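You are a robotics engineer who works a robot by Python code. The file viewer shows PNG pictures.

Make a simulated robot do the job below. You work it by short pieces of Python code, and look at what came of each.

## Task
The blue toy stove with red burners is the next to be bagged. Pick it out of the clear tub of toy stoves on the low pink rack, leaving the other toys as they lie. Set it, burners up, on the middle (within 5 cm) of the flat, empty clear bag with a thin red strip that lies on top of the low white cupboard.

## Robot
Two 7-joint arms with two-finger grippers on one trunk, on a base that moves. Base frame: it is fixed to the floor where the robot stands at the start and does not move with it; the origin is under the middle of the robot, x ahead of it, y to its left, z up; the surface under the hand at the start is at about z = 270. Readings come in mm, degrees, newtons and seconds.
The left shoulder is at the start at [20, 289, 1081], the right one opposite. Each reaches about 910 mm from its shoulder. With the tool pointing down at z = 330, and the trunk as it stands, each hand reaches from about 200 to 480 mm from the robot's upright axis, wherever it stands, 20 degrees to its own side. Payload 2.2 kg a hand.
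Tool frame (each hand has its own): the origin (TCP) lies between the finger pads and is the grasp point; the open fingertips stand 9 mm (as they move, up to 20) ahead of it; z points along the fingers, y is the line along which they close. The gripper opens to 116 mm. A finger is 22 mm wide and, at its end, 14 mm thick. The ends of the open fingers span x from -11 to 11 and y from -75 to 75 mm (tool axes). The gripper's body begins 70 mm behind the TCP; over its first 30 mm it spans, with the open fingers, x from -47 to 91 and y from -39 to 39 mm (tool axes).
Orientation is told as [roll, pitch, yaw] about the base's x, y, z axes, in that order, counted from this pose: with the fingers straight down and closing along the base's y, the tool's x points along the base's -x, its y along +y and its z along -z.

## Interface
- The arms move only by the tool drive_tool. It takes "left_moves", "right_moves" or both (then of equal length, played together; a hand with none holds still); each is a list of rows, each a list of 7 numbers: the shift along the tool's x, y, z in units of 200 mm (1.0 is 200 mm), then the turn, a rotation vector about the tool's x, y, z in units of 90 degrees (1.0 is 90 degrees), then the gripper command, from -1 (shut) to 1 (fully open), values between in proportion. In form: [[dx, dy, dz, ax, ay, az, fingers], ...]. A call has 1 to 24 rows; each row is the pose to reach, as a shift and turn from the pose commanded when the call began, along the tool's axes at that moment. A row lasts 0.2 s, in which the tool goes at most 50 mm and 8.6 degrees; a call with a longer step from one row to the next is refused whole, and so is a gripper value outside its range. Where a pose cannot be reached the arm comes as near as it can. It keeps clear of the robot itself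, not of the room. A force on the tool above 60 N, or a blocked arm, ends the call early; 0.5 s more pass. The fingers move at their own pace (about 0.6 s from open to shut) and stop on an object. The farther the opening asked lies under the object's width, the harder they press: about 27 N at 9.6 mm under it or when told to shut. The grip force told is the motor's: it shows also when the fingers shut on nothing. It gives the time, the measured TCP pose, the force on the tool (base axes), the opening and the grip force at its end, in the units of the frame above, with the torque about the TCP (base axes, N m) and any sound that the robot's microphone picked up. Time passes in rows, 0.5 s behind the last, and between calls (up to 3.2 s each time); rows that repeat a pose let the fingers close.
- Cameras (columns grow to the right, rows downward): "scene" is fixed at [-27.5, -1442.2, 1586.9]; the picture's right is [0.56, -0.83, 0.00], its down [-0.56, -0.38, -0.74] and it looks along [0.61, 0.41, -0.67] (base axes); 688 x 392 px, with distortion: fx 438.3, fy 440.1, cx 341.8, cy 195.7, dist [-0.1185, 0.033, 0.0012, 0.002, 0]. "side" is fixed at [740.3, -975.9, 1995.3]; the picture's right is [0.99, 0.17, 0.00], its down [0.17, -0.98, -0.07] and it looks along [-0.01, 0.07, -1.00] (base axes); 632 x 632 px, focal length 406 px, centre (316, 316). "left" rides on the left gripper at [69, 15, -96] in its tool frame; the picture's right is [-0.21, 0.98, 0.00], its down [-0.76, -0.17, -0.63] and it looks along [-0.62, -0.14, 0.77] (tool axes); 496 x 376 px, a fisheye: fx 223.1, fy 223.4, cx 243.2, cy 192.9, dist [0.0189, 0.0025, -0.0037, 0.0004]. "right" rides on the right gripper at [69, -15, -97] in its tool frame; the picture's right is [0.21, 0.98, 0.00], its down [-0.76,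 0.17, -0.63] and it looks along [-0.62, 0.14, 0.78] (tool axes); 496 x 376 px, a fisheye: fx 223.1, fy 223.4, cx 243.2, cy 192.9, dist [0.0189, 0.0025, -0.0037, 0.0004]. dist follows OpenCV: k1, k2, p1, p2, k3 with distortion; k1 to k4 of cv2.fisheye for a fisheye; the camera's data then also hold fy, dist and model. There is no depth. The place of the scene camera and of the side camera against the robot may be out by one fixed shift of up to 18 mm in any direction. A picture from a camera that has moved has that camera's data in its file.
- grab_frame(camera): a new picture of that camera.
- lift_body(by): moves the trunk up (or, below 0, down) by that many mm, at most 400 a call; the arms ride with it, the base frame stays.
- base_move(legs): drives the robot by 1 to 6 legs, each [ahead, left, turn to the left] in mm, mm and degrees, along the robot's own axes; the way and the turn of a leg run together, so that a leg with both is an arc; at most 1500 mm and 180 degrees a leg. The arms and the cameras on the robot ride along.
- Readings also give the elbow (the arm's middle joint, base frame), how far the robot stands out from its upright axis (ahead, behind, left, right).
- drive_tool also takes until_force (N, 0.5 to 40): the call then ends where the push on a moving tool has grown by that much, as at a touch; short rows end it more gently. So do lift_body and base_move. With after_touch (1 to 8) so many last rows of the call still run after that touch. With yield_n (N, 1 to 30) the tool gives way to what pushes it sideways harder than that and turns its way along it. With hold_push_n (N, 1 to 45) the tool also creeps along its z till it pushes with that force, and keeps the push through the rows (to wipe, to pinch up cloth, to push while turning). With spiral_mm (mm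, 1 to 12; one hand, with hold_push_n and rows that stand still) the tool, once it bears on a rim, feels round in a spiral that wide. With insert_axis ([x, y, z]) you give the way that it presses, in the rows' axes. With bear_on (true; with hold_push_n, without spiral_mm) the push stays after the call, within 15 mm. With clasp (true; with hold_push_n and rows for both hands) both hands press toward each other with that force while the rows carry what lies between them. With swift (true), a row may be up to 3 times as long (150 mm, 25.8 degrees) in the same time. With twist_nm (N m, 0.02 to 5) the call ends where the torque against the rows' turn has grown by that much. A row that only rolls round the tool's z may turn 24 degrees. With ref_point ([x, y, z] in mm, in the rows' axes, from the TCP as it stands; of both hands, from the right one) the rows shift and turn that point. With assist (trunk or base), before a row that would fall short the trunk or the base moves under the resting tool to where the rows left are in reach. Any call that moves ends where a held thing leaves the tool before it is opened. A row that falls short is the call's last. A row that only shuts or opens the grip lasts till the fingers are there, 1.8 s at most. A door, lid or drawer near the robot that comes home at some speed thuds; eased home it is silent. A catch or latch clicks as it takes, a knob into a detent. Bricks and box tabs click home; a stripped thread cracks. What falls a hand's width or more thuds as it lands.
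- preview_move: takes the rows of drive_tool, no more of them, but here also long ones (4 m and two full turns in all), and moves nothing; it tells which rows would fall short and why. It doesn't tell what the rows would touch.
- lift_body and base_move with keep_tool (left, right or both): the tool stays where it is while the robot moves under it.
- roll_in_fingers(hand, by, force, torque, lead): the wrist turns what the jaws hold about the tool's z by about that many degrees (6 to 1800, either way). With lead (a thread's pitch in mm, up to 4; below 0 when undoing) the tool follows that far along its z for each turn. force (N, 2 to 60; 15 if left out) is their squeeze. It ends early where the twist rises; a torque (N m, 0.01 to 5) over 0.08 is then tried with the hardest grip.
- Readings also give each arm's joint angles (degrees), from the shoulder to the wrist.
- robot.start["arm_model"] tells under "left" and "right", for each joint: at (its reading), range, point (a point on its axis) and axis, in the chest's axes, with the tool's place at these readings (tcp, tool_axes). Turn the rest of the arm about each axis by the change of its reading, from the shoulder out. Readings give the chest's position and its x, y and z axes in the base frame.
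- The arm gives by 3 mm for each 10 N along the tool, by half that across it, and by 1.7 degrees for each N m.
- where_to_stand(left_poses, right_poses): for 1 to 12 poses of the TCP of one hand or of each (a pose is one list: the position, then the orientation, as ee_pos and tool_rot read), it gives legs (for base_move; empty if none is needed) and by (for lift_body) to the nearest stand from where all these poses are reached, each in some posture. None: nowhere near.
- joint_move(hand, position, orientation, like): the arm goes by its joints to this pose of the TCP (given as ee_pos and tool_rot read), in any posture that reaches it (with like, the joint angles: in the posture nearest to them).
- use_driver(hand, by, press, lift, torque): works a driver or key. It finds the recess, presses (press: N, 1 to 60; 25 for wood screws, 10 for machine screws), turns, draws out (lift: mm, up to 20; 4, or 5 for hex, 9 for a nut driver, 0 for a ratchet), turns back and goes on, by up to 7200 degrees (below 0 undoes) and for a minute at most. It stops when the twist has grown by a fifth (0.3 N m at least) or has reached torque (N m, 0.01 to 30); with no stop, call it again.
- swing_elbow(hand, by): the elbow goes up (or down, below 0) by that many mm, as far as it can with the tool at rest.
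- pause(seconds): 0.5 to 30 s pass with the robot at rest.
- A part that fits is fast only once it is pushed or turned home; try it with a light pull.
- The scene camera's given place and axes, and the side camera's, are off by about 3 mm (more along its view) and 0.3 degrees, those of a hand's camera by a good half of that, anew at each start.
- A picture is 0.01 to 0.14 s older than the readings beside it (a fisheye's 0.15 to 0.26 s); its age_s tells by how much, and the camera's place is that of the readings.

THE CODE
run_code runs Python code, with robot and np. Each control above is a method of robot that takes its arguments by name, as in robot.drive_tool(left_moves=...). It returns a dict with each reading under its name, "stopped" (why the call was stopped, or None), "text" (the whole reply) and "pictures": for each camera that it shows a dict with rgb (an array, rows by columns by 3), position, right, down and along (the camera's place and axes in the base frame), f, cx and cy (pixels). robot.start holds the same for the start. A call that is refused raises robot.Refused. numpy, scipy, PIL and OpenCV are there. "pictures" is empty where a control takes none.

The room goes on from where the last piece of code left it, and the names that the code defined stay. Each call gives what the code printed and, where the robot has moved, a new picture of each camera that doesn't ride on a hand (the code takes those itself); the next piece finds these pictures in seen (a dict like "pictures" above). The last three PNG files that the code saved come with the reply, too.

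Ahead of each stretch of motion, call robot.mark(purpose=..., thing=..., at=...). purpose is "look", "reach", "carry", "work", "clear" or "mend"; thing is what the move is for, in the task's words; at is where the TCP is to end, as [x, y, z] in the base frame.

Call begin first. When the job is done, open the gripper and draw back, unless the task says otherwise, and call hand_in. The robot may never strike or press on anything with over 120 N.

Request:
begin()

```text
The code runs in /workdir/runs/start0.
time: 0.0
left_ee_pos: [509.7, 163.0, 542.8]
left_tool_rot: [0.0, 0.1, 0.0]
left_ft_force: [0.3, 0.4, 0.1]
left_moment: [-0.01, 0.0, 0.02]
left_width: 114.5
left_grasp_force: 0.0
left_joint angles: [91.9, -9.7, 7.2, 73.4, -21.1, -19.5, 29.9]
left_elbow: [380.7, 221.4, 1062.7]
right_ee_pos: [360.5, -173.5, 509.0]
right_tool_rot: [-0.1, 0.0, 0.0]
right_ft_force: [-0.6, -0.7, -0.1]
right_moment: [0.01, 0.01, 0.0]
right_width: 114.4
right_grasp_force: 0.1
right_joint angles: [89.5, -4.6, 13.7, 97.7, 58.9, 16.2, -53.5]
right_elbow: [380.5, -252.6, 1045.9]
trunk travel left (down, up): [-224.0, 266.0]
robot x, y, heading: [0.6, 1.5, 0.2]
stands out: [568.0, 274.0, 355.0, 351.0]
chest position: [5.0, 0.8, 1079.4]
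chest axes: [[1.0, 0.0, -0.0047], [0.0, 1.0, 0.0002], [0.0047, -0.0002, 1.0]]
at 0 s; pictures: scene, side
```

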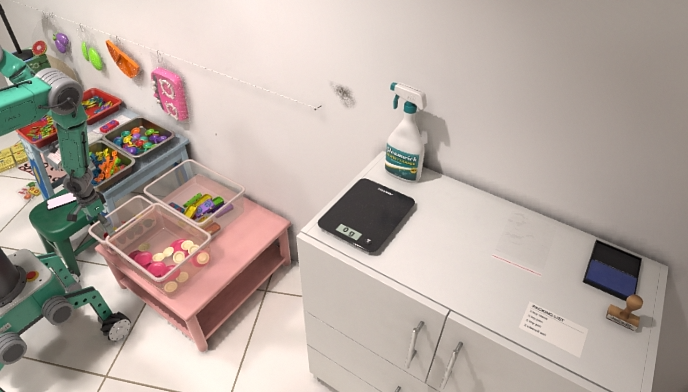

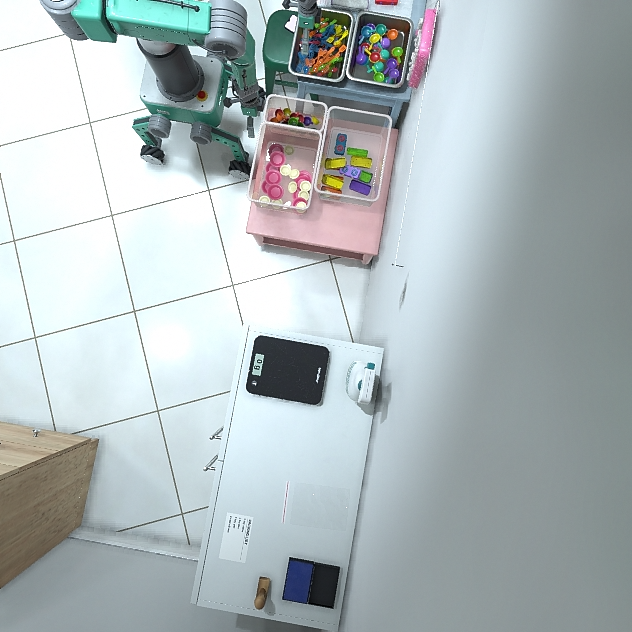

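```python
import numpy as np, cv2
from PIL import Image
P=robot.start['pictures']
print(robot.start.keys())
for k,v in P.items():
    print(k,{a:b for a,b in v.items() if a!='rgb'})
print(robot.start['arm_model'])
def crop(p,box,s,name):
    im=Image.fromarray(p['rgb']).crop(box)
    im=im.resize((im.width*s,im.height*s),Image.BICUBIC); im.save(name)
crop(P['side'],(300,95,410,215),8,'a.png')
crop(P['scene'],(130,145,260,255),8,'b.png')
crop(P['side'],(190,420,390,632),5,'c.png')
```

```text
dict_keys(['stopped', 'text', 'time', 'left_ee_pos', 'left_tool_rot', 'left_ft_force', 'left_moment', 'left_width', 'left_grasp_force', 'left_joint angles', 'left_elbow', 'right_ee_pos', 'right_tool_rot', 'right_ft_force', 'right_moment', 'right_width', 'right_grasp_force', 'right_joint angles', 'right_elbow', 'trunk travel left (down, up)', 'robot x, y, heading', 'stands out', 'chest position', 'chest axes', 'pictures', 'arm_model'])
scene {'position': array([  -27.5, -1442.2,  1586.9]), 'right': array([ 0.5603, -0.8283,  0.    ]), 'down': array([-0.5567, -0.3765, -0.7405]), 'along': array([ 0.6134,  0.4149, -0.6721]), 'f': 438.3, 'cx': 341.8, 'cy': 195.7, 'fy': 440.1, 'dist': array([-0.1185,  0.033 ,  0.0012,  0.002 ,  0.    ]), 'model': 'radial', 'age_s': 0.049}
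right {'position': array([ 293.2, -189.3,  605.8]), 'right': array([-2.140e-01,  9.768e-01,  4.000e-04]), 'down': array([0.7572, 0.1657, 0.6318]), 'along': array([ 0.6171,  0.1355, -0.7752]), 'f': 223.1, 'cx': 243.2, 'cy': 192.9, 'fy': 223.4, 'dist': array([ 0.0189,  0.0025, -0.0037,  0.0004]), 'model': 'fisheye', 'age_s': 0.193}
left {'position': array([441. , 178.6, 640.6]), 'right': array([ 2.136e-01,  9.769e-01, -6.000e-04]), 'down': array([ 0.7576, -0.1653,  0.6314]), 'along': array([ 0.6167, -0.1354, -0.7755]), 'f': 223.1, 'cx': 243.2, 'cy': 192.9, 'fy': 223.4, 'dist': array([ 0.0189,  0.0025, -0.0037,  0.0004]), 'model': 'fisheye', 'age_s': 0.215}
side {'position': array([ 740.3, -975.9, 1995.3]), 'right': array([0.9851, 0.1723, 0.    ]), 'down': array([ 0.1718, -0.9824, -0.0737]), 'along': array([-0.0127,  0.0726, -0.9973]), 'f': 405.7, 'cx': 316.0, 'cy': 316.0, 'age_s': 0.043}
{'left': {'at': [91.91, -9.73, 7.2, 73.37, -21.09, -19.54, 29.91], 'range': [[-66.0, 170.0], [-23.0, 147.0], [-147.0, 147.0], [2.0, 144.0], [-164.0, 164.0], [-115.0, 115.0], [-172.0, 172.0]], 'point': [[14.9, 215.8, 1.1], [14.9, 288.8, 1.1], [122.5, 270.3, 5.1], [373.9, 223.4, -16.3], [435.3, 201.5, -107.4], [503.4, 163.4, -322.1], [503.8, 163.4, -377.1]], 'axis': [[0.0, -1.0, 0.0002], [-0.038, 0.0002, 0.9993], [-0.9849, 0.1689, -0.0375], [0.1723, 0.9778, -0.1191], [-0.2978, 0.1669, 0.9399], [-0.4986, -0.8668, -0.004], [-0.0083, 0.0002, 1.0]], 'slides': [False, False, False, False, False, False, False], 'tcp': [505.1, 163.3, -529.7], 'tool_axes': [[-1.0, 0.0, -0.0083], [0.0001, 1.0, -0.0002], [0.0083, -0.0002, -1.0]]}, 'right': {'at': [89.46, -4.59, 13.74, 97.73, 58.9, 16.16, -53.45], 'range': [[-66.0, 170.0], [-23.0, 147.0], [-147.0, 147.0], [2.0, 144.0], [-164.0, 164.0], [-115.0, 115.0],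 [-172.0, 172.0]], 'point': [[14.9, -215.4, 1.1], [14.9, -288.4, 1.2], [123.8, -279.6, 0.7], [377.0, -251.8, -30.9], [390.9, -224.3, -138.6], [354.9, -173.2, -358.3], [355.4, -173.2, -413.3]], 'axis': [[0.0, -1.0, 0.0002], [-0.0047, -0.0002, -1.0], [0.9968, 0.08, -0.0047], [-0.0766, 0.9683, 0.2377], [-0.1574, 0.2237, -0.9619], [-0.8034, -0.5954, -0.007], [0.0086, 0.0, -1.0]], 'slides': [False, False, False, False, False, False, False], 'tcp': [356.7, -173.2, -565.9], 'tool_axes': [[-1.0, 0.0002, -0.0086], [0.0002, 1.0, 0.0], [0.0086, 0.0, -1.0]]}}
at 0 s; pictures: a.png, b.png, c.png
```

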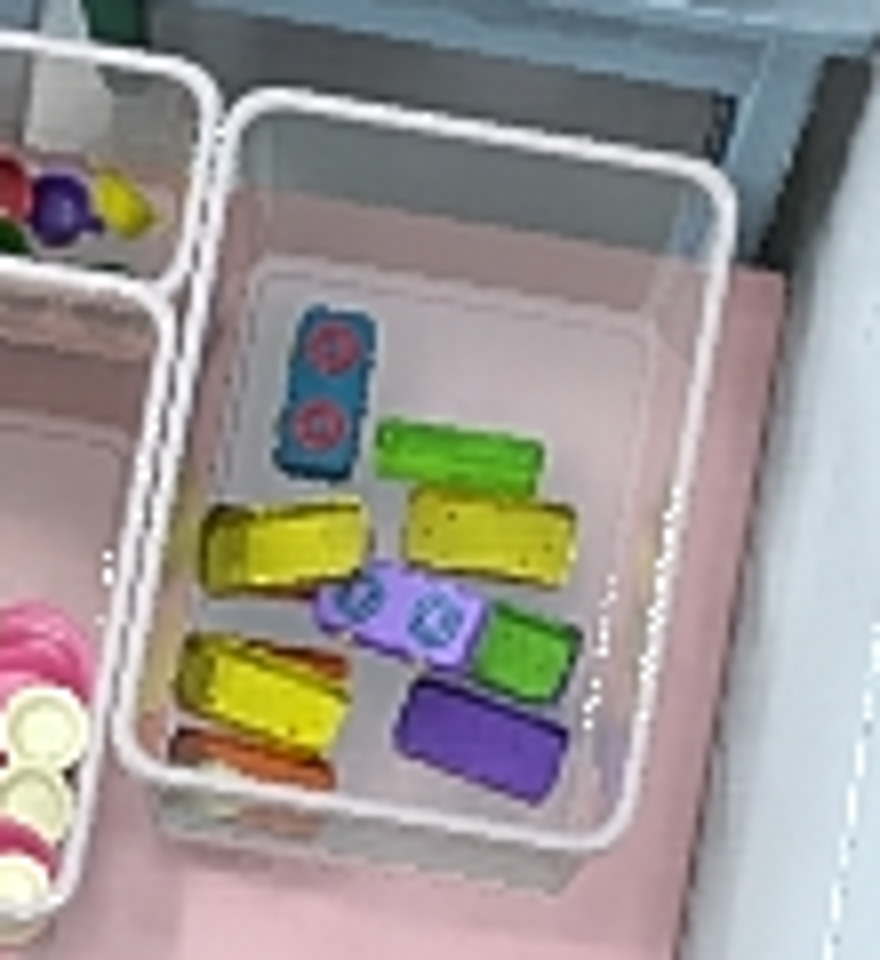

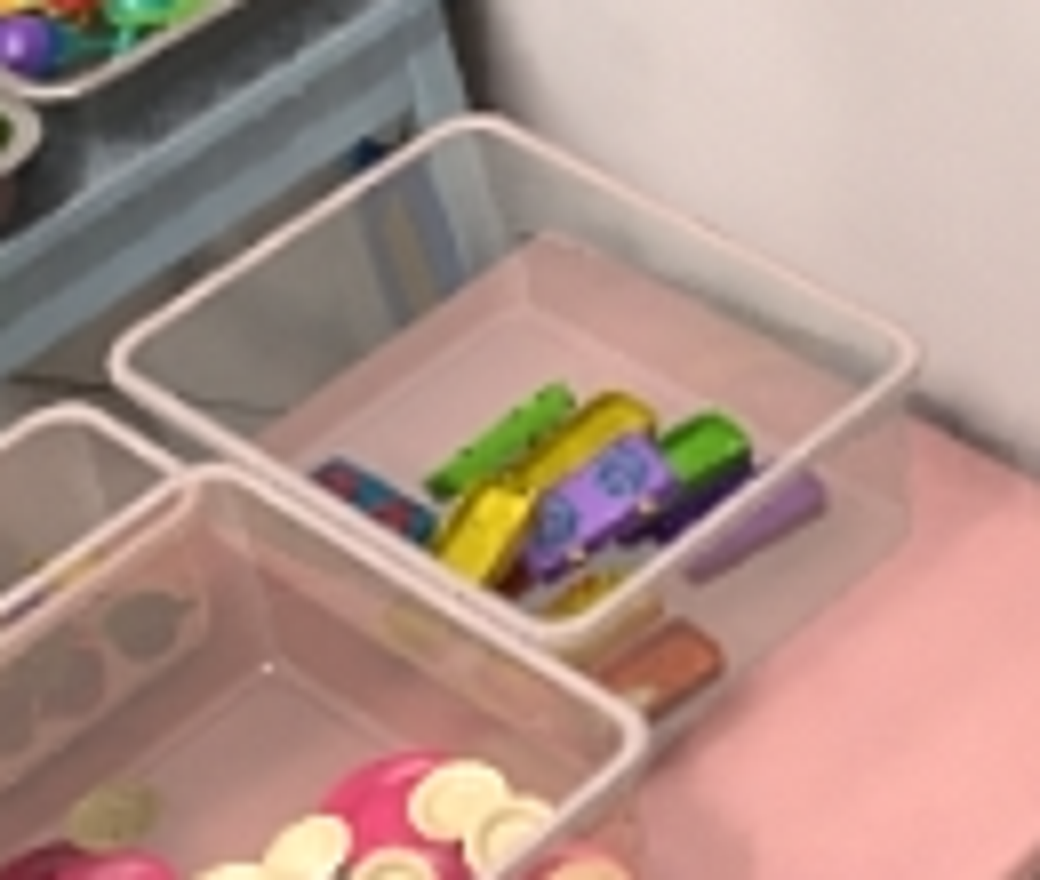

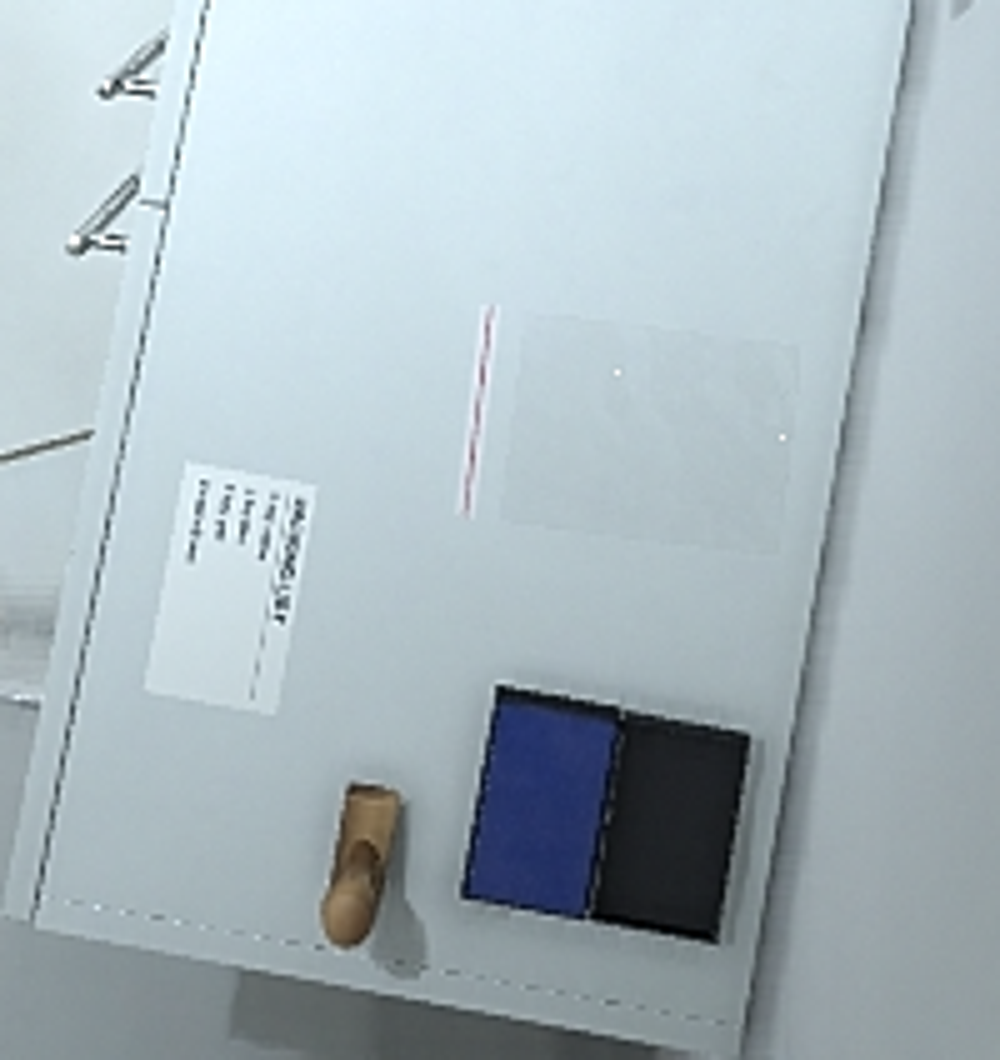

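```python
def ray(p,uv):
    K=np.array([[p['f'],0,p['cx']],[0,p.get('fy',p['f']),p['cy']],[0,0,1.]])
    pt=np.array(uv,float).reshape(1,1,2)
    if p.get('model')=='fisheye':
        n=cv2.fisheye.undistortPoints(pt,K,np.array(p['dist'],float)).ravel()
    elif 'dist' in p:
        n=cv2.undistortPointsIter(pt,K,np.array(p['dist'],float),None,None,(3,100,1e-9)).ravel()
    else:
        n=np.array([(uv[0]-p['cx'])/p['f'],(uv[1]-p['cy'])/p['f']])
    d=n[0]*np.array(p['right'])+n[1]*np.array(p['down'])+np.array(p['along'])
    return np.array(p['position'],float),d/np.linalg.norm(d)
def atz(p,uv,z):
    o,d=ray(p,uv); return o+d*(z-o[2])/d[2]
def tri(*obs):
    A=np.zeros((3,3));b=np.zeros(3);R=[]
    for p,uv in obs:
        o,d=ray(p,uv);M=np.eye(3)-np.outer(d,d);A+=M;b+=M@o;R.append((o,M))
    x=np.linalg.solve(A,b)
    return x.round(1),[round(float(np.linalg.norm(M@(x-o))),1) for o,M in R]
def proj(p,X):
    X=np.atleast_2d(np.array(X,float))-np.array(p['position'])
    c=np.stack([X@np.array(p['right']),X@np.array(p['down']),X@np.array(p['along'])],1)
    K=np.array([[p['f'],0,p['cx']],[0,p.get('fy',p['f']),p['cy']],[0,0,1.]])
    if p.get('model')=='fisheye':
        return cv2.fisheye.projectPoints(c.reshape(-1,1,3),np.zeros(3),np.zeros(3),K,np.array(p['dist'],float))[0].reshape(-1,2)
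    return cv2.projectPoints(c,np.zeros(3),np.zeros(3),K,np.array(p.get('dist',np.zeros(5)),float))[0].reshape(-1,2)
S,C=P['side'],P['scene']
a=lambda x,y:(300+(x+.5)/8-.5,95+(y+.5)/8-.5)
b=lambda x,y:(130+(x+.5)/8-.5,145+(y+.5)/8-.5)
c=lambda x,y:(190+(x+.5)/5-.5,420+(y+.5)/5-.5)
print('burner1',tri((S,a(335,348)),(C,b(343,480))))
print('burner2',tri((S,a(320,425)),(C,b(393,517))))
print('purple b',tri((S,a(436,620)),(C,b(622,475))), tri((S,a(360,595)),(C,b(558,521))))
print('rim',tri((S,a(248,101)),(C,b(118,362))),tri((S,a(722,180)),(C,b(478,120))),tri((S,a(615,835)),(C,b(912,355))),tri((S,a(130,762)),(C,b(555,632))))
print('rack corner',tri((S,a(785,272)),(C,b(545,230))))
print('cupboard',tri((S,(248,325)),(C,(298,231))),tri((S,(383,347)),(C,(384,153))),tri((S,(339,632)),(C,(668,266))))
print('strip',tri((S,c(491,306)),(C,(493,256))),tri((S,c(466,518)),(C,(542,275))))
crop(P['right'],(0,0,496,376),2,'a.png')
crop(P['left'],(0,0,496,376),2,'b.png')
crop(P['scene'],(440,170,680,370),5,'c.png')
```

```text
burner1 (array([691.4, -65.6, 293.8]), [4.0, 4.0])
burner2 (array([ 690.5, -107.3,  289.2]), [4.1, 4.1])
purple b (array([ 769.4, -214.7,  315.4]), [5.5, 5.5]) (array([ 727.7, -206.8,  310.5]), [4.5, 4.5])
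rim (array([627.7,   4.8, 391.5]), [4.1, 4.1]) (array([876.1,   2.2, 393.4]), [2.2, 2.2]) (array([ 876.6, -341.4,  384.7]), [5.4, 5.4]) (array([ 626. , -348.4,  394.7]), [7.7, 7.7])
rack corner (array([928.4,  41. , 259. ]), [5.9, 5.9])
cupboard (array([ 527.9, -944.3,  798.7]), [6.6, 6.6]) (array([ 937.4, -944.8,  784.2]), [0.4, 0.4]) (array([  941.3, -1751.5,   787.8]), [5.3, 5.3])
strip (array([  725.9, -1369.7,   791.4]), [2.9, 2.9]) (array([  732.7, -1486.9,   794. ]), [3.4, 3.4])
at 0 s; pictures: a.png, b.png, c.png
```

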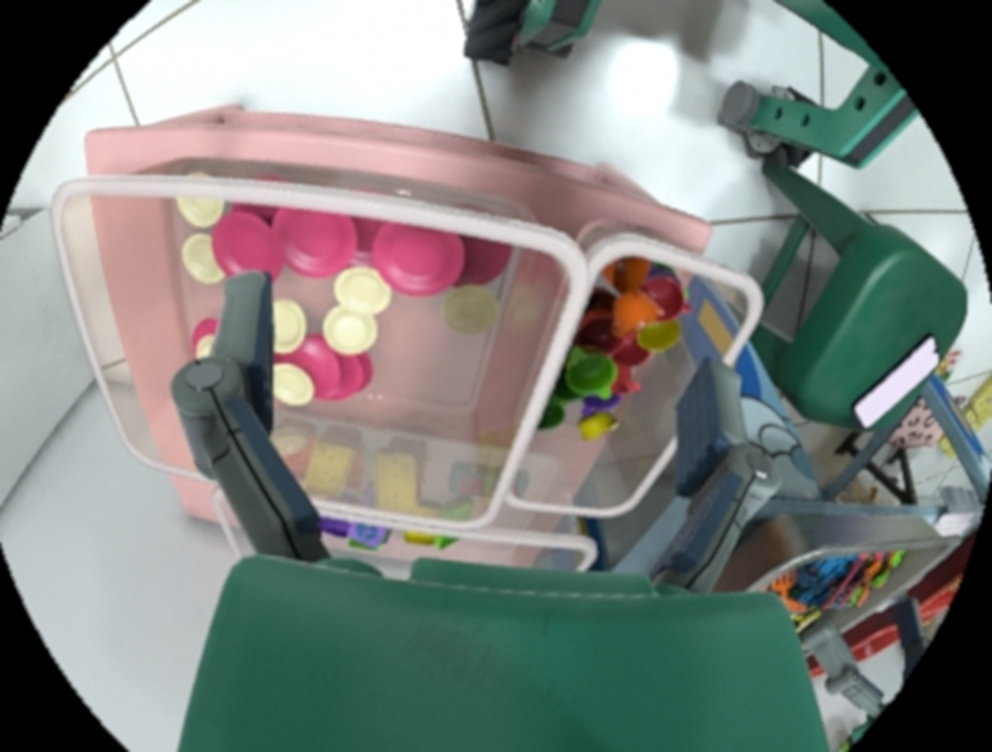

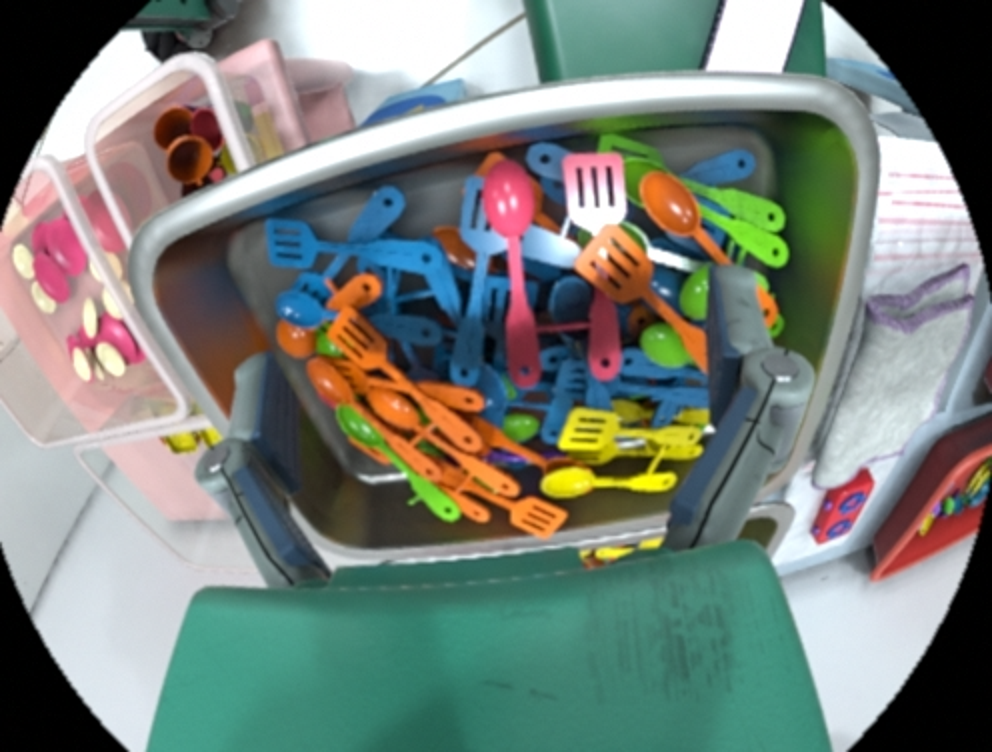

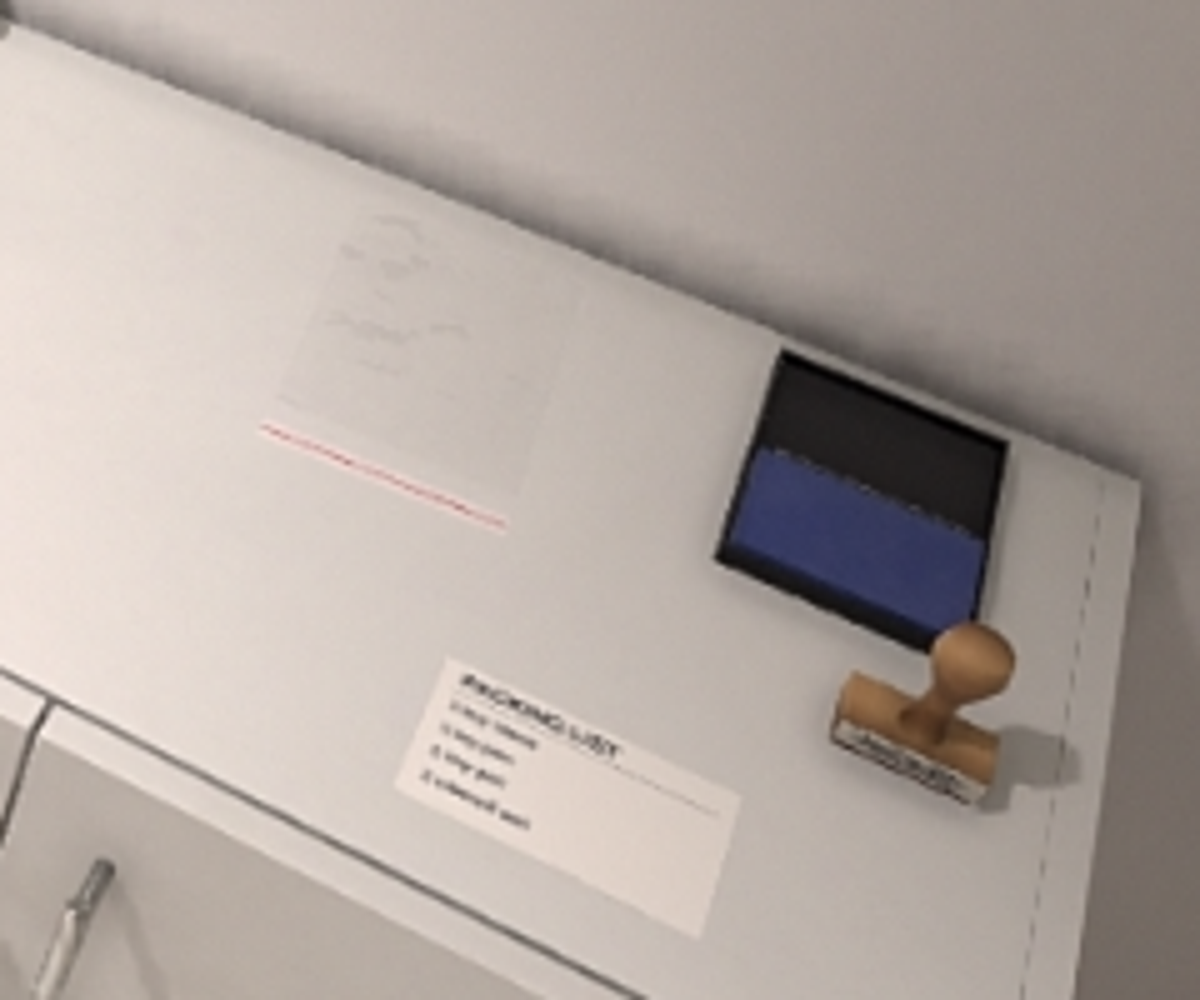

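```python
for n,uv,z in [('wardrobe',(98,437),0),('wardrobe2',(82,525),0),('wall',(197,548),0),('rack fr',(247,232),268),('rack br',(378,255),268),('wheelFR',(240,170),60),('wheelRR',(152,155),60),('stool',(264,60),300),('stool2',(268,15),300),('handle',(210,437),700),('handle2',(205,469),700),('cupFR',(191,603),790)]:
    print(n,atz(S,uv,z).round())
for n,uv in [('strip1',c(491,306)),('strip2',c(466,518)),('flap1',c(481,304)),('flap2',c(457,517)),('b1',c(527,312)),('b2',c(802,342)),('b3',c(779,555)),('b4',c(502,522))]:
    print(n,atz(S,uv,790).round())
for n,uv in [('s1',a(302,305)),('s2',a(380,314)),('s3',a(352,482)),('s4',a(273,470)),('g1',a(378,418)),('g2',a(372,473)),('y1',a(200,508)),('y2',a(365,495))]:
    print(n,atz(S,uv,291).round())
for n,uv in [('tb1',a(255,258)),('tb2',a(655,322)),('tb3',a(165,830)),('tb4',a(560,890))]:
    print(n,atz(S,uv,272).round())
R=P['right']
r=lambda x,y:((x+.5)/2-.5,(y+.5)/2-.5)
print('rack corner', tri((S,(247,232)),(R,r(87,132))), tri((S,(247,232)),(C,(187,320))), atz(R,r(87,132),270), atz(R,r(712,226),270))
print(robot.where_to_stand(right_poses=[[691,-86,283,0,0,90],[691,-86,480,0,0,90]]))
print(robot.where_to_stand(left_poses=[[691,-86,283,0,0,90],[691,-86,480,0,0,90]]))
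crop(S,(100,0,330,240),4,'a.png')
crop(C,(0,130,260,392),4,'b.png')
crop(C,(0,0,260,230),4,'c.png')
```

```text
wardrobe [ -220. -1589.     0.]
wardrobe2 [ -209. -2003.     0.]
wall [  350. -2012.     0.]
rack fr [ 361. -542.  268.]
rack br [ 936. -544.  268.]
wheelFR [ 224. -191.   60.]
wheelRR [-217. -191.   60.]
stool [299. 219. 300.]
stool2 [279. 429. 300.]
handle [  462. -1313.   700.]
handle2 [  466. -1412.   700.]
cupFR [  517. -1752.   790.]
strip1 [  727. -1373.   790.]
strip2 [  734. -1492.   790.]
flap1 [  721. -1373.   790.]
flap2 [  729. -1492.   790.]
b1 [  748. -1373.   790.]
b2 [  908. -1362.   790.]
b3 [  914. -1481.   790.]
b4 [  755. -1491.   790.]
s1 [672. -47. 291.]
s2 [715. -44. 291.]
s3 [ 716. -140.  291.]
s4 [ 672. -141.  291.]
g1 [ 724. -102.  291.]
g2 [ 725. -133.  291.]
y1 [ 637. -169.  291.]
y2 [ 724. -146.  291.]
tb1 [641. -14. 272.]
tb2 [864. -12. 272.]
tb3 [ 648. -341.  272.]
tb4 [ 865. -337.  272.]
rack corner (array([ 355.7, -543.1,  267.6]), [5.0, 5.0]) (array([ 352.1, -532.1,  248.1]), [6.1, 6.1]) [ 350.67328515 -542.79910959  270.        ] [353.09606241  15.25905869 270.        ]
{'stopped': None, 'text': 'legs: [[75.0, 75.0, 0.0], [0.0, 0.0, 60.0]]\nby: -200.0', 'legs': [[75.0, 75.0, 0.0], [0.0, 0.0, 60.0]], 'by': -200.0, 'pictures': {}}
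{'stopped': None, 'text': 'legs: [[0.0, 0.0, -90.0]]\nby: -200.0', 'legs': [[0.0, 0.0, -90.0]], 'by': -200.0, 'pictures': {}}
at 0 s; pictures: scene, side, a.png, b.png, c.png
```

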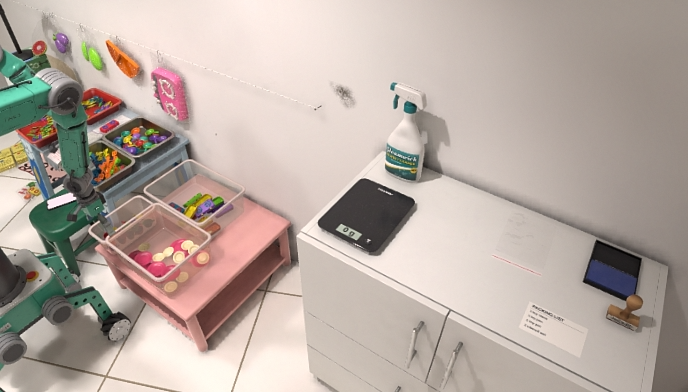

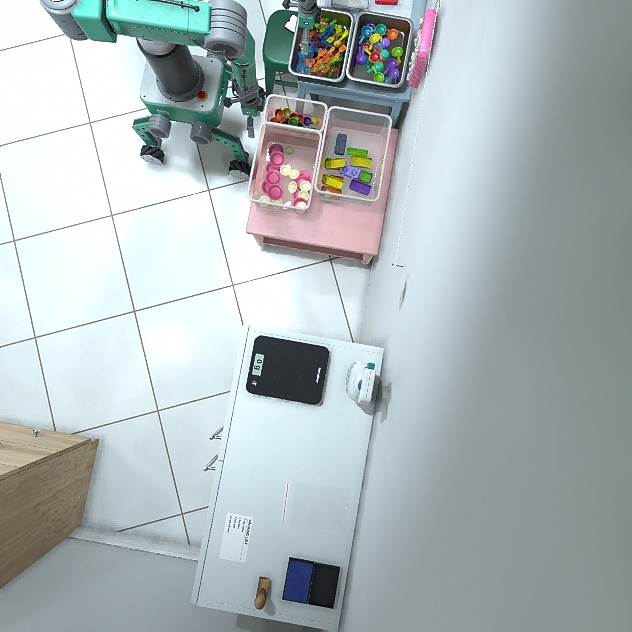

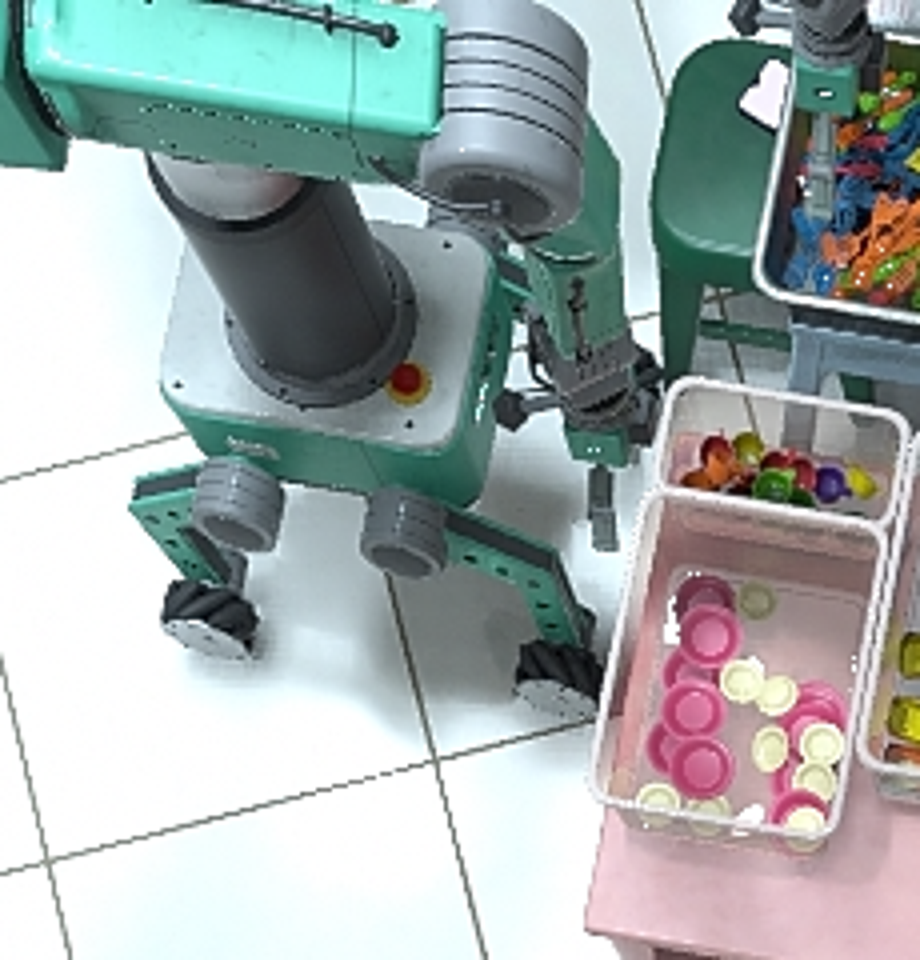

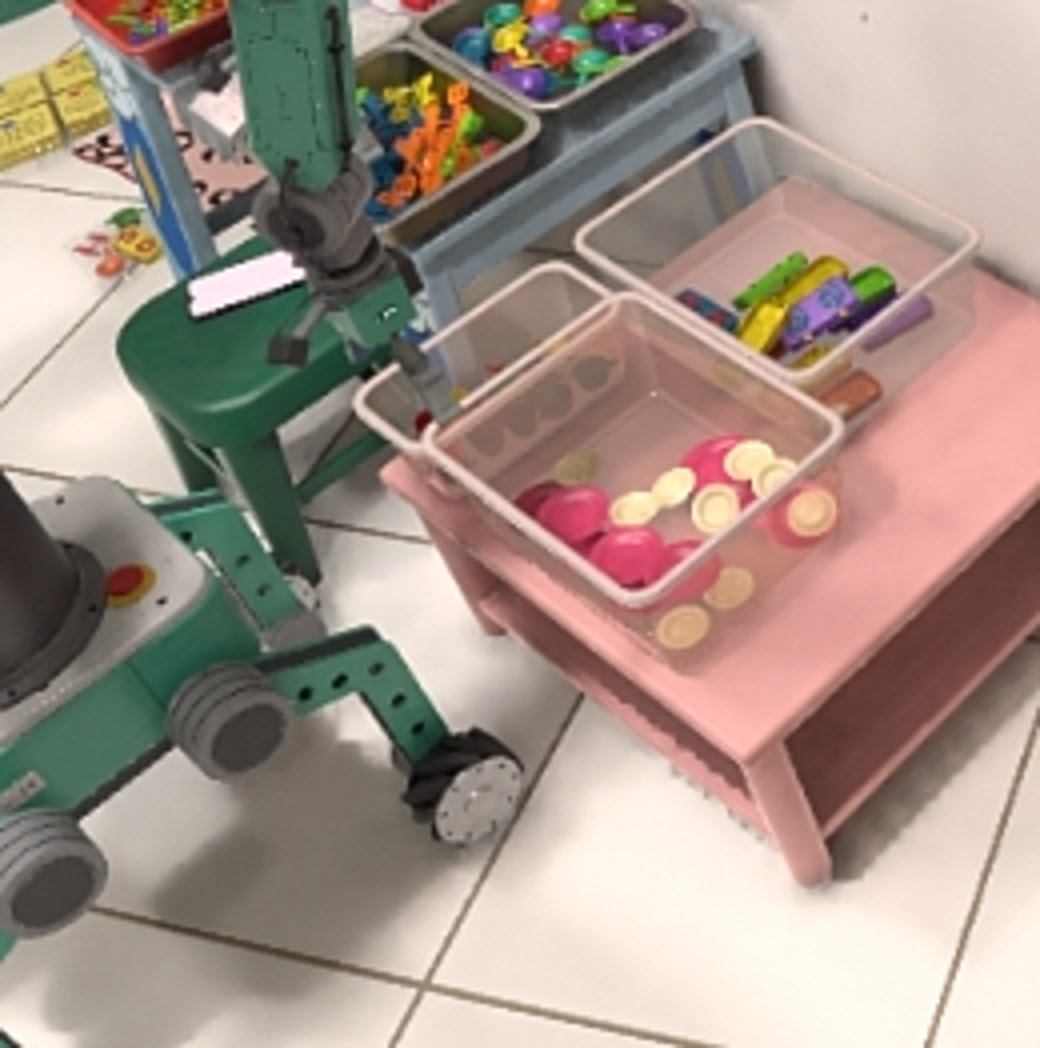

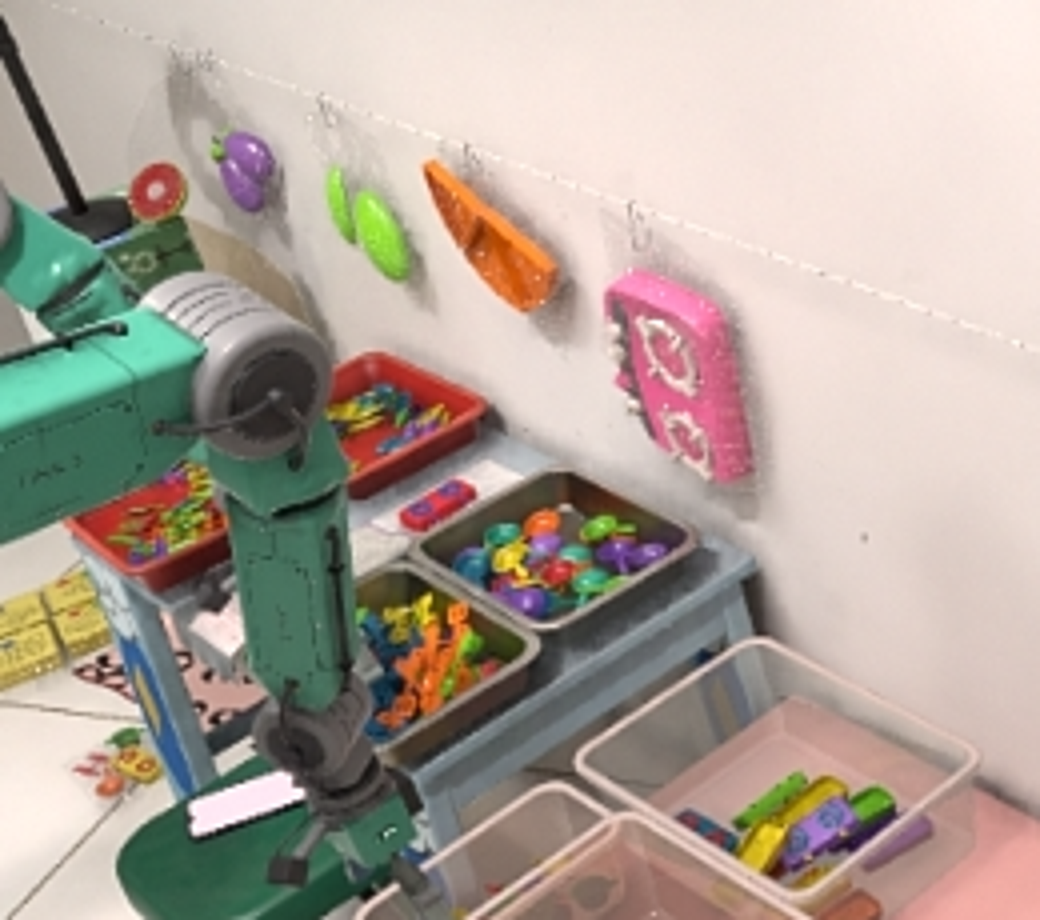

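```python
from scipy.spatial.transform import Rotation as Rot
from scipy.optimize import least_squares
L=P['left']
cc=lambda x,y:((x+.5)/4-.5,(y+.5)/4-.5)
cb=lambda x,y:((x+.5)/4-.5,130+(y+.5)/4-.5)
sa=lambda x,y:(100+(x+.5)/4-.5,(y+.5)/4-.5)
print('tray corner near',tri((S,sa(765,285)),(L,r(145,235))))
print('tray corner far',tri((S,(342,81)),(C,cc(535,645)),(L,r(325,545))))
print('tray corner far left',tri((S,(352,14)),(C,cc(405,562))))
print('stool foot',atz(C,cb(308,590),0),atz(R,r(770,160),0),atz(S,sa(680,400),0))
print('rack feet',atz(C,cb(495,635),0),atz(C,cb(812,888),0))
print('wheel hub',tri((C,cb(478,800)),(S,sa(555,700))), atz(C,cb(478,800),50),atz(S,sa(210,640),50))
print('bottle top',tri((S,(372,382)),(C,(410,88))),'base',atz(C,(402,172),790))
print('scale',tri((S,(248,394)),(C,(374,252))))
print('table corner',tri((S,(411,93)),(C,cc(755,560))))
AM=robot.start['arm_model']
def fk(q,side='left'):
    m=AM[side];Rm=np.eye(3);t=np.zeros(3);pts=[]
    for i in range(7):
        p=np.array(m['point'][i]);ax=np.array(m['axis'][i]);ax/=np.linalg.norm(ax)
        pts.append(Rm@p+t)
        Ri=Rot.from_rotvec(ax*np.radians(q[i]-m['at'][i])).as_matrix()
        t=t+Rm@(p-Ri@p);Rm=Rm@Ri
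    return Rm@np.array(m['tcp'])+t,Rm@np.array(m['tool_axes']).T,np.array(pts)
R0=np.diag([-1.,1,-1])
def Rt(rpy): return Rot.from_euler('xyz',rpy,degrees=True).as_matrix()@R0
def ik(pos,rpy,base,cz,q0):
    Rb=Rot.from_euler('z',base[2],degrees=True).as_matrix();o=np.array([base[0],base[1],cz])+Rb@[5,0,0]
    p=Rb.T@(np.array(pos)-o);Rr=Rb.T@Rt(rpy);rg=np.array(AM['left']['range'])
    def f(q):
        x,Rm,_=fk(q);return np.r_[x-p,300*Rot.from_matrix(Rm@Rr.T).as_rotvec(),0.05*(q-q0)]
    s=least_squares(f,q0,bounds=(rg[:,0],rg[:,1]))
    return s.x,np.linalg.norm(s.fun[:6]),Rb@fk(s.x)[2][3]+o
q=np.array(AM['left']['at'])
B=np.array([-35,-150,-55.])
keys=[([510,163,543],0,[0,0,0],1079),([510,163,543],0,B,1079),([691,-90,590],90,B,1079),([691,-90,430],90,B,919),([691,-90,283],90,B,919),([691,-90,520],90,B,919),([691,-90,900],90,B,1299),([825,-1427,900],90,[60,-1300,-55],1299),([825,-1427,800],90,[60,-1300,-55],1299)]
for k0,k1 in zip(keys[:-1],keys[1:]):
    for s in np.linspace(0,1,8)[1:]:
        I=lambda i:np.array(k0[i])*(1-s)+np.array(k1[i])*s
        q,e,el=ik(I(0),[0,0,I(1)],I(2),I(3),q)
    print(k1,q.round(),round(e,1),el.round())
```

```text
tray corner near (array([456.4,  48. , 506.2]), [6.4, 6.4])
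tray corner far (array([650.8,  39.8, 513.2]), [13.4, 11.0, 9.1])
tray corner far left (array([656.4, 313. , 513.1]), [0.5, 0.5])
stool foot [2.62182282e+02 2.48852484e+02 2.27373675e-13] [270.58379261 229.71160491   0.        ] [288.47419803 225.56953455   0.        ]
rack feet [3.57385900e+02 7.43573946e+00 2.27373675e-13] [ 356.42041509 -517.48431702    0.        ]
wheel hub (array([ 212.6, -206. ,   52.8]), [7.7, 7.7]) [ 208.58500089 -196.03904574   50.        ] [-217.06290272 -209.61250393   50.        ]
bottle top (array([  880.3, -1034.1,  1058.1]), [0.8, 0.8]) base [  880.89337248 -1037.20112126   790.        ]
scale (array([  566.9, -1139.3,   810.8]), [7.6, 7.6])
table corner (array([944.9,  85.8, 432.6]), [4.9, 4.9])
([510, 163, 543], 0, array([ -35., -150.,  -55.]), 1079) [106.  72. -26. 106. -44.  15.  25.] 0.0 [ 559.  116. 1081.]
([691, -90, 590], 90, array([ -35., -150.,  -55.]), 1079) [103.  41. -13.  84.  15. -16.  89.] 0.0 [ 567.  -85. 1111.]
([691, -90, 430], 90, array([ -35., -150.,  -55.]), 919) [103.  41. -13.  84.  15. -16.  89.] 0.0 [567. -85. 951.]
([691, -90, 283], 90, array([ -35., -150.,  -55.]), 919) [ 70.  39.   6.  55.  19. -20.  88.] 0.0 [546. -84. 795.]
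([691, -90, 520], 90, array([ -35., -150.,  -55.]), 919) [119.  37. -24.  94.  15. -20.  89.] 0.0 [ 550.  -85. 1034.]
([691, -90, 900], 90, array([ -35., -150.,  -55.]), 1299) [119.  37. -24.  94.  15. -20.  89.] 0.0 [ 550.  -85. 1414.]
([825, -1427, 900], 90, [60, -1300, -55], 1299) [104.  19. -17.  67.  20. -38. 106.] 0.0 [  607. -1353.  1355.]
([825, -1427, 800], 90, [60, -1300, -55], 1299) [ 88.  21. -12.  53.  22. -37. 107.] 0.0 [  611. -1350.  1257.]
at 0 s; pictures: none, as the robot has not moved
```

```python
robot.mark(purpose='reach',thing='blue toy stove with red burners',at=[691,-90,283])
st=robot.base_move(legs=[[0,-130,-55]],keep_tool='left')
print(st['text'])
```

```text
time: 8.1
left_ee_pos: [510.4, 159.5, 543.4]
left_tool_rot: [0.2, 0.1, -0.5]
left_ft_force: [0.0, 0.6, 0.1]
left_moment: [0.02, 0.04, -0.04]
left_width: 114.5
left_grasp_force: 0.0
left_joint angles: [106.0, 67.6, -22.5, 106.0, -37.3, 12.4, 22.2]
left_elbow: [545.7, 125.0, 1087.7]
right_ee_pos: [6.0, -506.2, 509.0]
right_tool_rot: [0.0, 0.1, -55.3]
right_ft_force: [-0.4, 0.1, 0.8]
right_moment: [0.0, 0.02, -0.03]
right_width: 114.4
right_grasp_force: 0.0
right_joint angles: [89.4, -4.6, 13.4, 97.4, 59.1, 15.6, -53.7]
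right_elbow: [-47.6, -568.5, 1047.4]
trunk travel left (down, up): [-224.0, 266.0]
robot x, y, heading: [-58.7, -111.2, -55.4]
stands out: [456.0, 312.0, 709.0, 347.0]
chest position: [-53.7, -112.3, 1079.9]
chest axes: [[0.5699, -0.8217, -0.0029], [0.8217, 0.5699, -0.003], [0.0042, -0.0007, 1.0]]
at 8 s; pictures: scene, side
```

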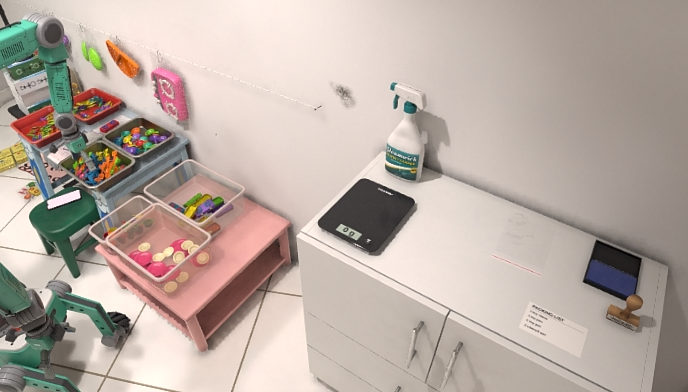

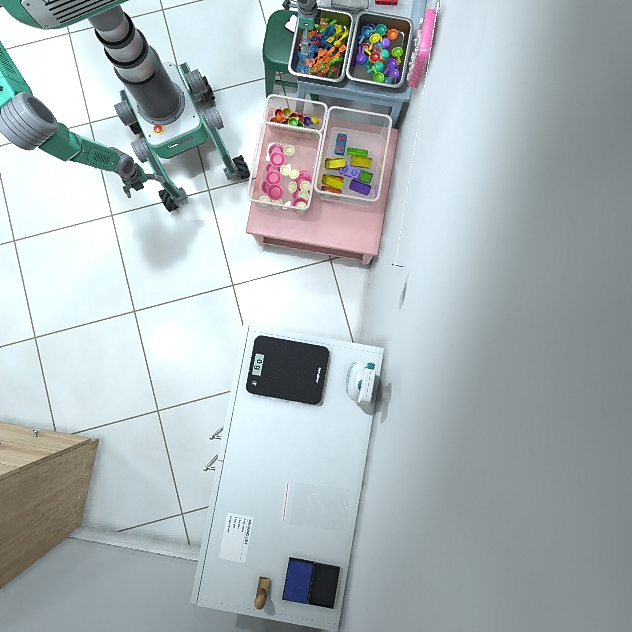

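```python
cmd={'p':np.array(st['left_ee_pos']),'R':Rt(st['left_tool_rot'])}
def g(w): return float(np.clip(w/58.-1,-1,1))
def rows(poses):
    out=[]
    for p,Rm,gr in poses:
        d=cmd['R'].T@(np.array(p)-cmd['p'])/200
        rv=Rot.from_matrix(cmd['R'].T@Rm).as_rotvec()/(np.pi/2)
        out.append([*map(float,d),*map(float,rv),float(gr)])
    return out
def ease(n,ramp=3):
    v=np.minimum(np.minimum(np.arange(n)+1,n-np.arange(n)),ramp).astype(float)
    return np.cumsum(v)/v.sum()
def path(ctrl,rpy,g0,g1,n,ramp=3):
    pts=[cmd['p']]+[np.array(x,float) for x in ctrl]
    rv=Rot.from_matrix(cmd['R'].T@Rt(rpy)).as_rotvec();o=[]
    for s in ease(n,ramp):
        q=pts
        while len(q)>1: q=[q[i]*(1-s)+q[i+1]*s for i in range(len(q)-1)]
        o.append((q[0],cmd['R']@Rot.from_rotvec(rv*s).as_matrix(),g0+(g1-g0)*s))
    return o
def go(poses,**k):
    s=robot.drive_tool(left_moves=rows(poses),**k)
    if s['stopped']: cmd.update(p=np.array(s['left_ee_pos']),R=Rt(s['left_tool_rot']))
    else: cmd.update(p=np.array(poses[-1][0],float),R=poses[-1][1])
    return s
ps=path([[560,80,590],[693,-90,580]],[0,0,90],1,g(66),13)
pv=robot.preview_move(left_moves=rows(ps));print(pv)
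```

```text
{'stopped': None, 'text': 'every row is in reach', 'every row is in reach': '', 'pictures': {}}
at 8 s; pictures: scene, side
```

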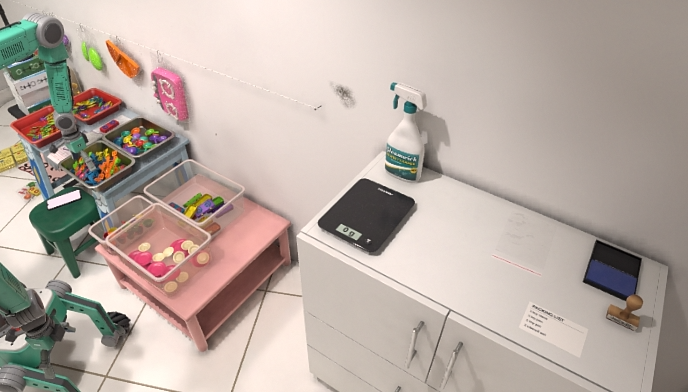

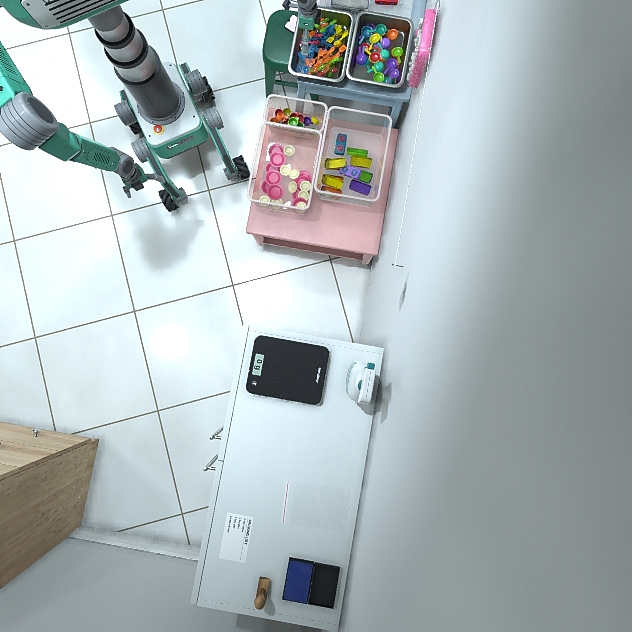

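```python
st=go(ps);print(st['stopped'],st['left_ee_pos'],st['left_tool_rot'],st['left_width'],st['chest position'])
def grab(cam): return robot.grab_frame(camera=cam)['pictures'][cam]
H1=grab('left')
if not st['stopped'] and np.linalg.norm(np.array(st['left_ee_pos'])-cmd['p'])<10:
    st=robot.lift_body(by=-175);print(st['text'])
H2=grab('left')
crop(H1,(0,0,496,376),2,'a.png');crop(H2,(0,0,496,376),3,'b.png')
```

```text
None [690.9, -88.3, 580.8] [0.2, 0.4, 90.0] 63.1 [-53.1, -112.2, 1080.6]
time: 15.2
left_ee_pos: [689.6, -88.6, 407.6]
left_tool_rot: [0.2, 0.4, 90.0]
left_ft_force: [0.4, 1.3, 0.3]
left_moment: [-0.01, -0.01, -0.01]
left_width: 63.1
left_grasp_force: 0.0
left_joint angles: [99.0, 35.7, -13.1, 76.9, 22.4, -21.7, 87.3]
left_elbow: [534.9, -78.3, 922.6]
right_ee_pos: [6.8, -507.7, 332.6]
right_tool_rot: [0.0, 0.1, -55.3]
right_ft_force: [0.4, 0.5, 0.1]
right_moment: [0.0, 0.02, -0.03]
right_width: 114.4
right_grasp_force: 0.1
right_joint angles: [89.6, -4.6, 13.6, 97.7, 59.1, 15.8, -53.7]
right_elbow: [-49.1, -567.8, 871.1]
trunk travel left (down, up): [-49.0, 441.0]
robot x, y, heading: [-58.7, -111.2, -55.3]
stands out: [481.0, 311.0, 688.0, 348.0]
chest position: [-54.2, -113.1, 904.5]
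chest axes: [[0.5701, -0.8216, -0.0042], [0.8215, 0.5701, -0.0027], [0.0046, -0.0019, 1.0]]
at 15 s; pictures: scene, side, a.png, b.png
```

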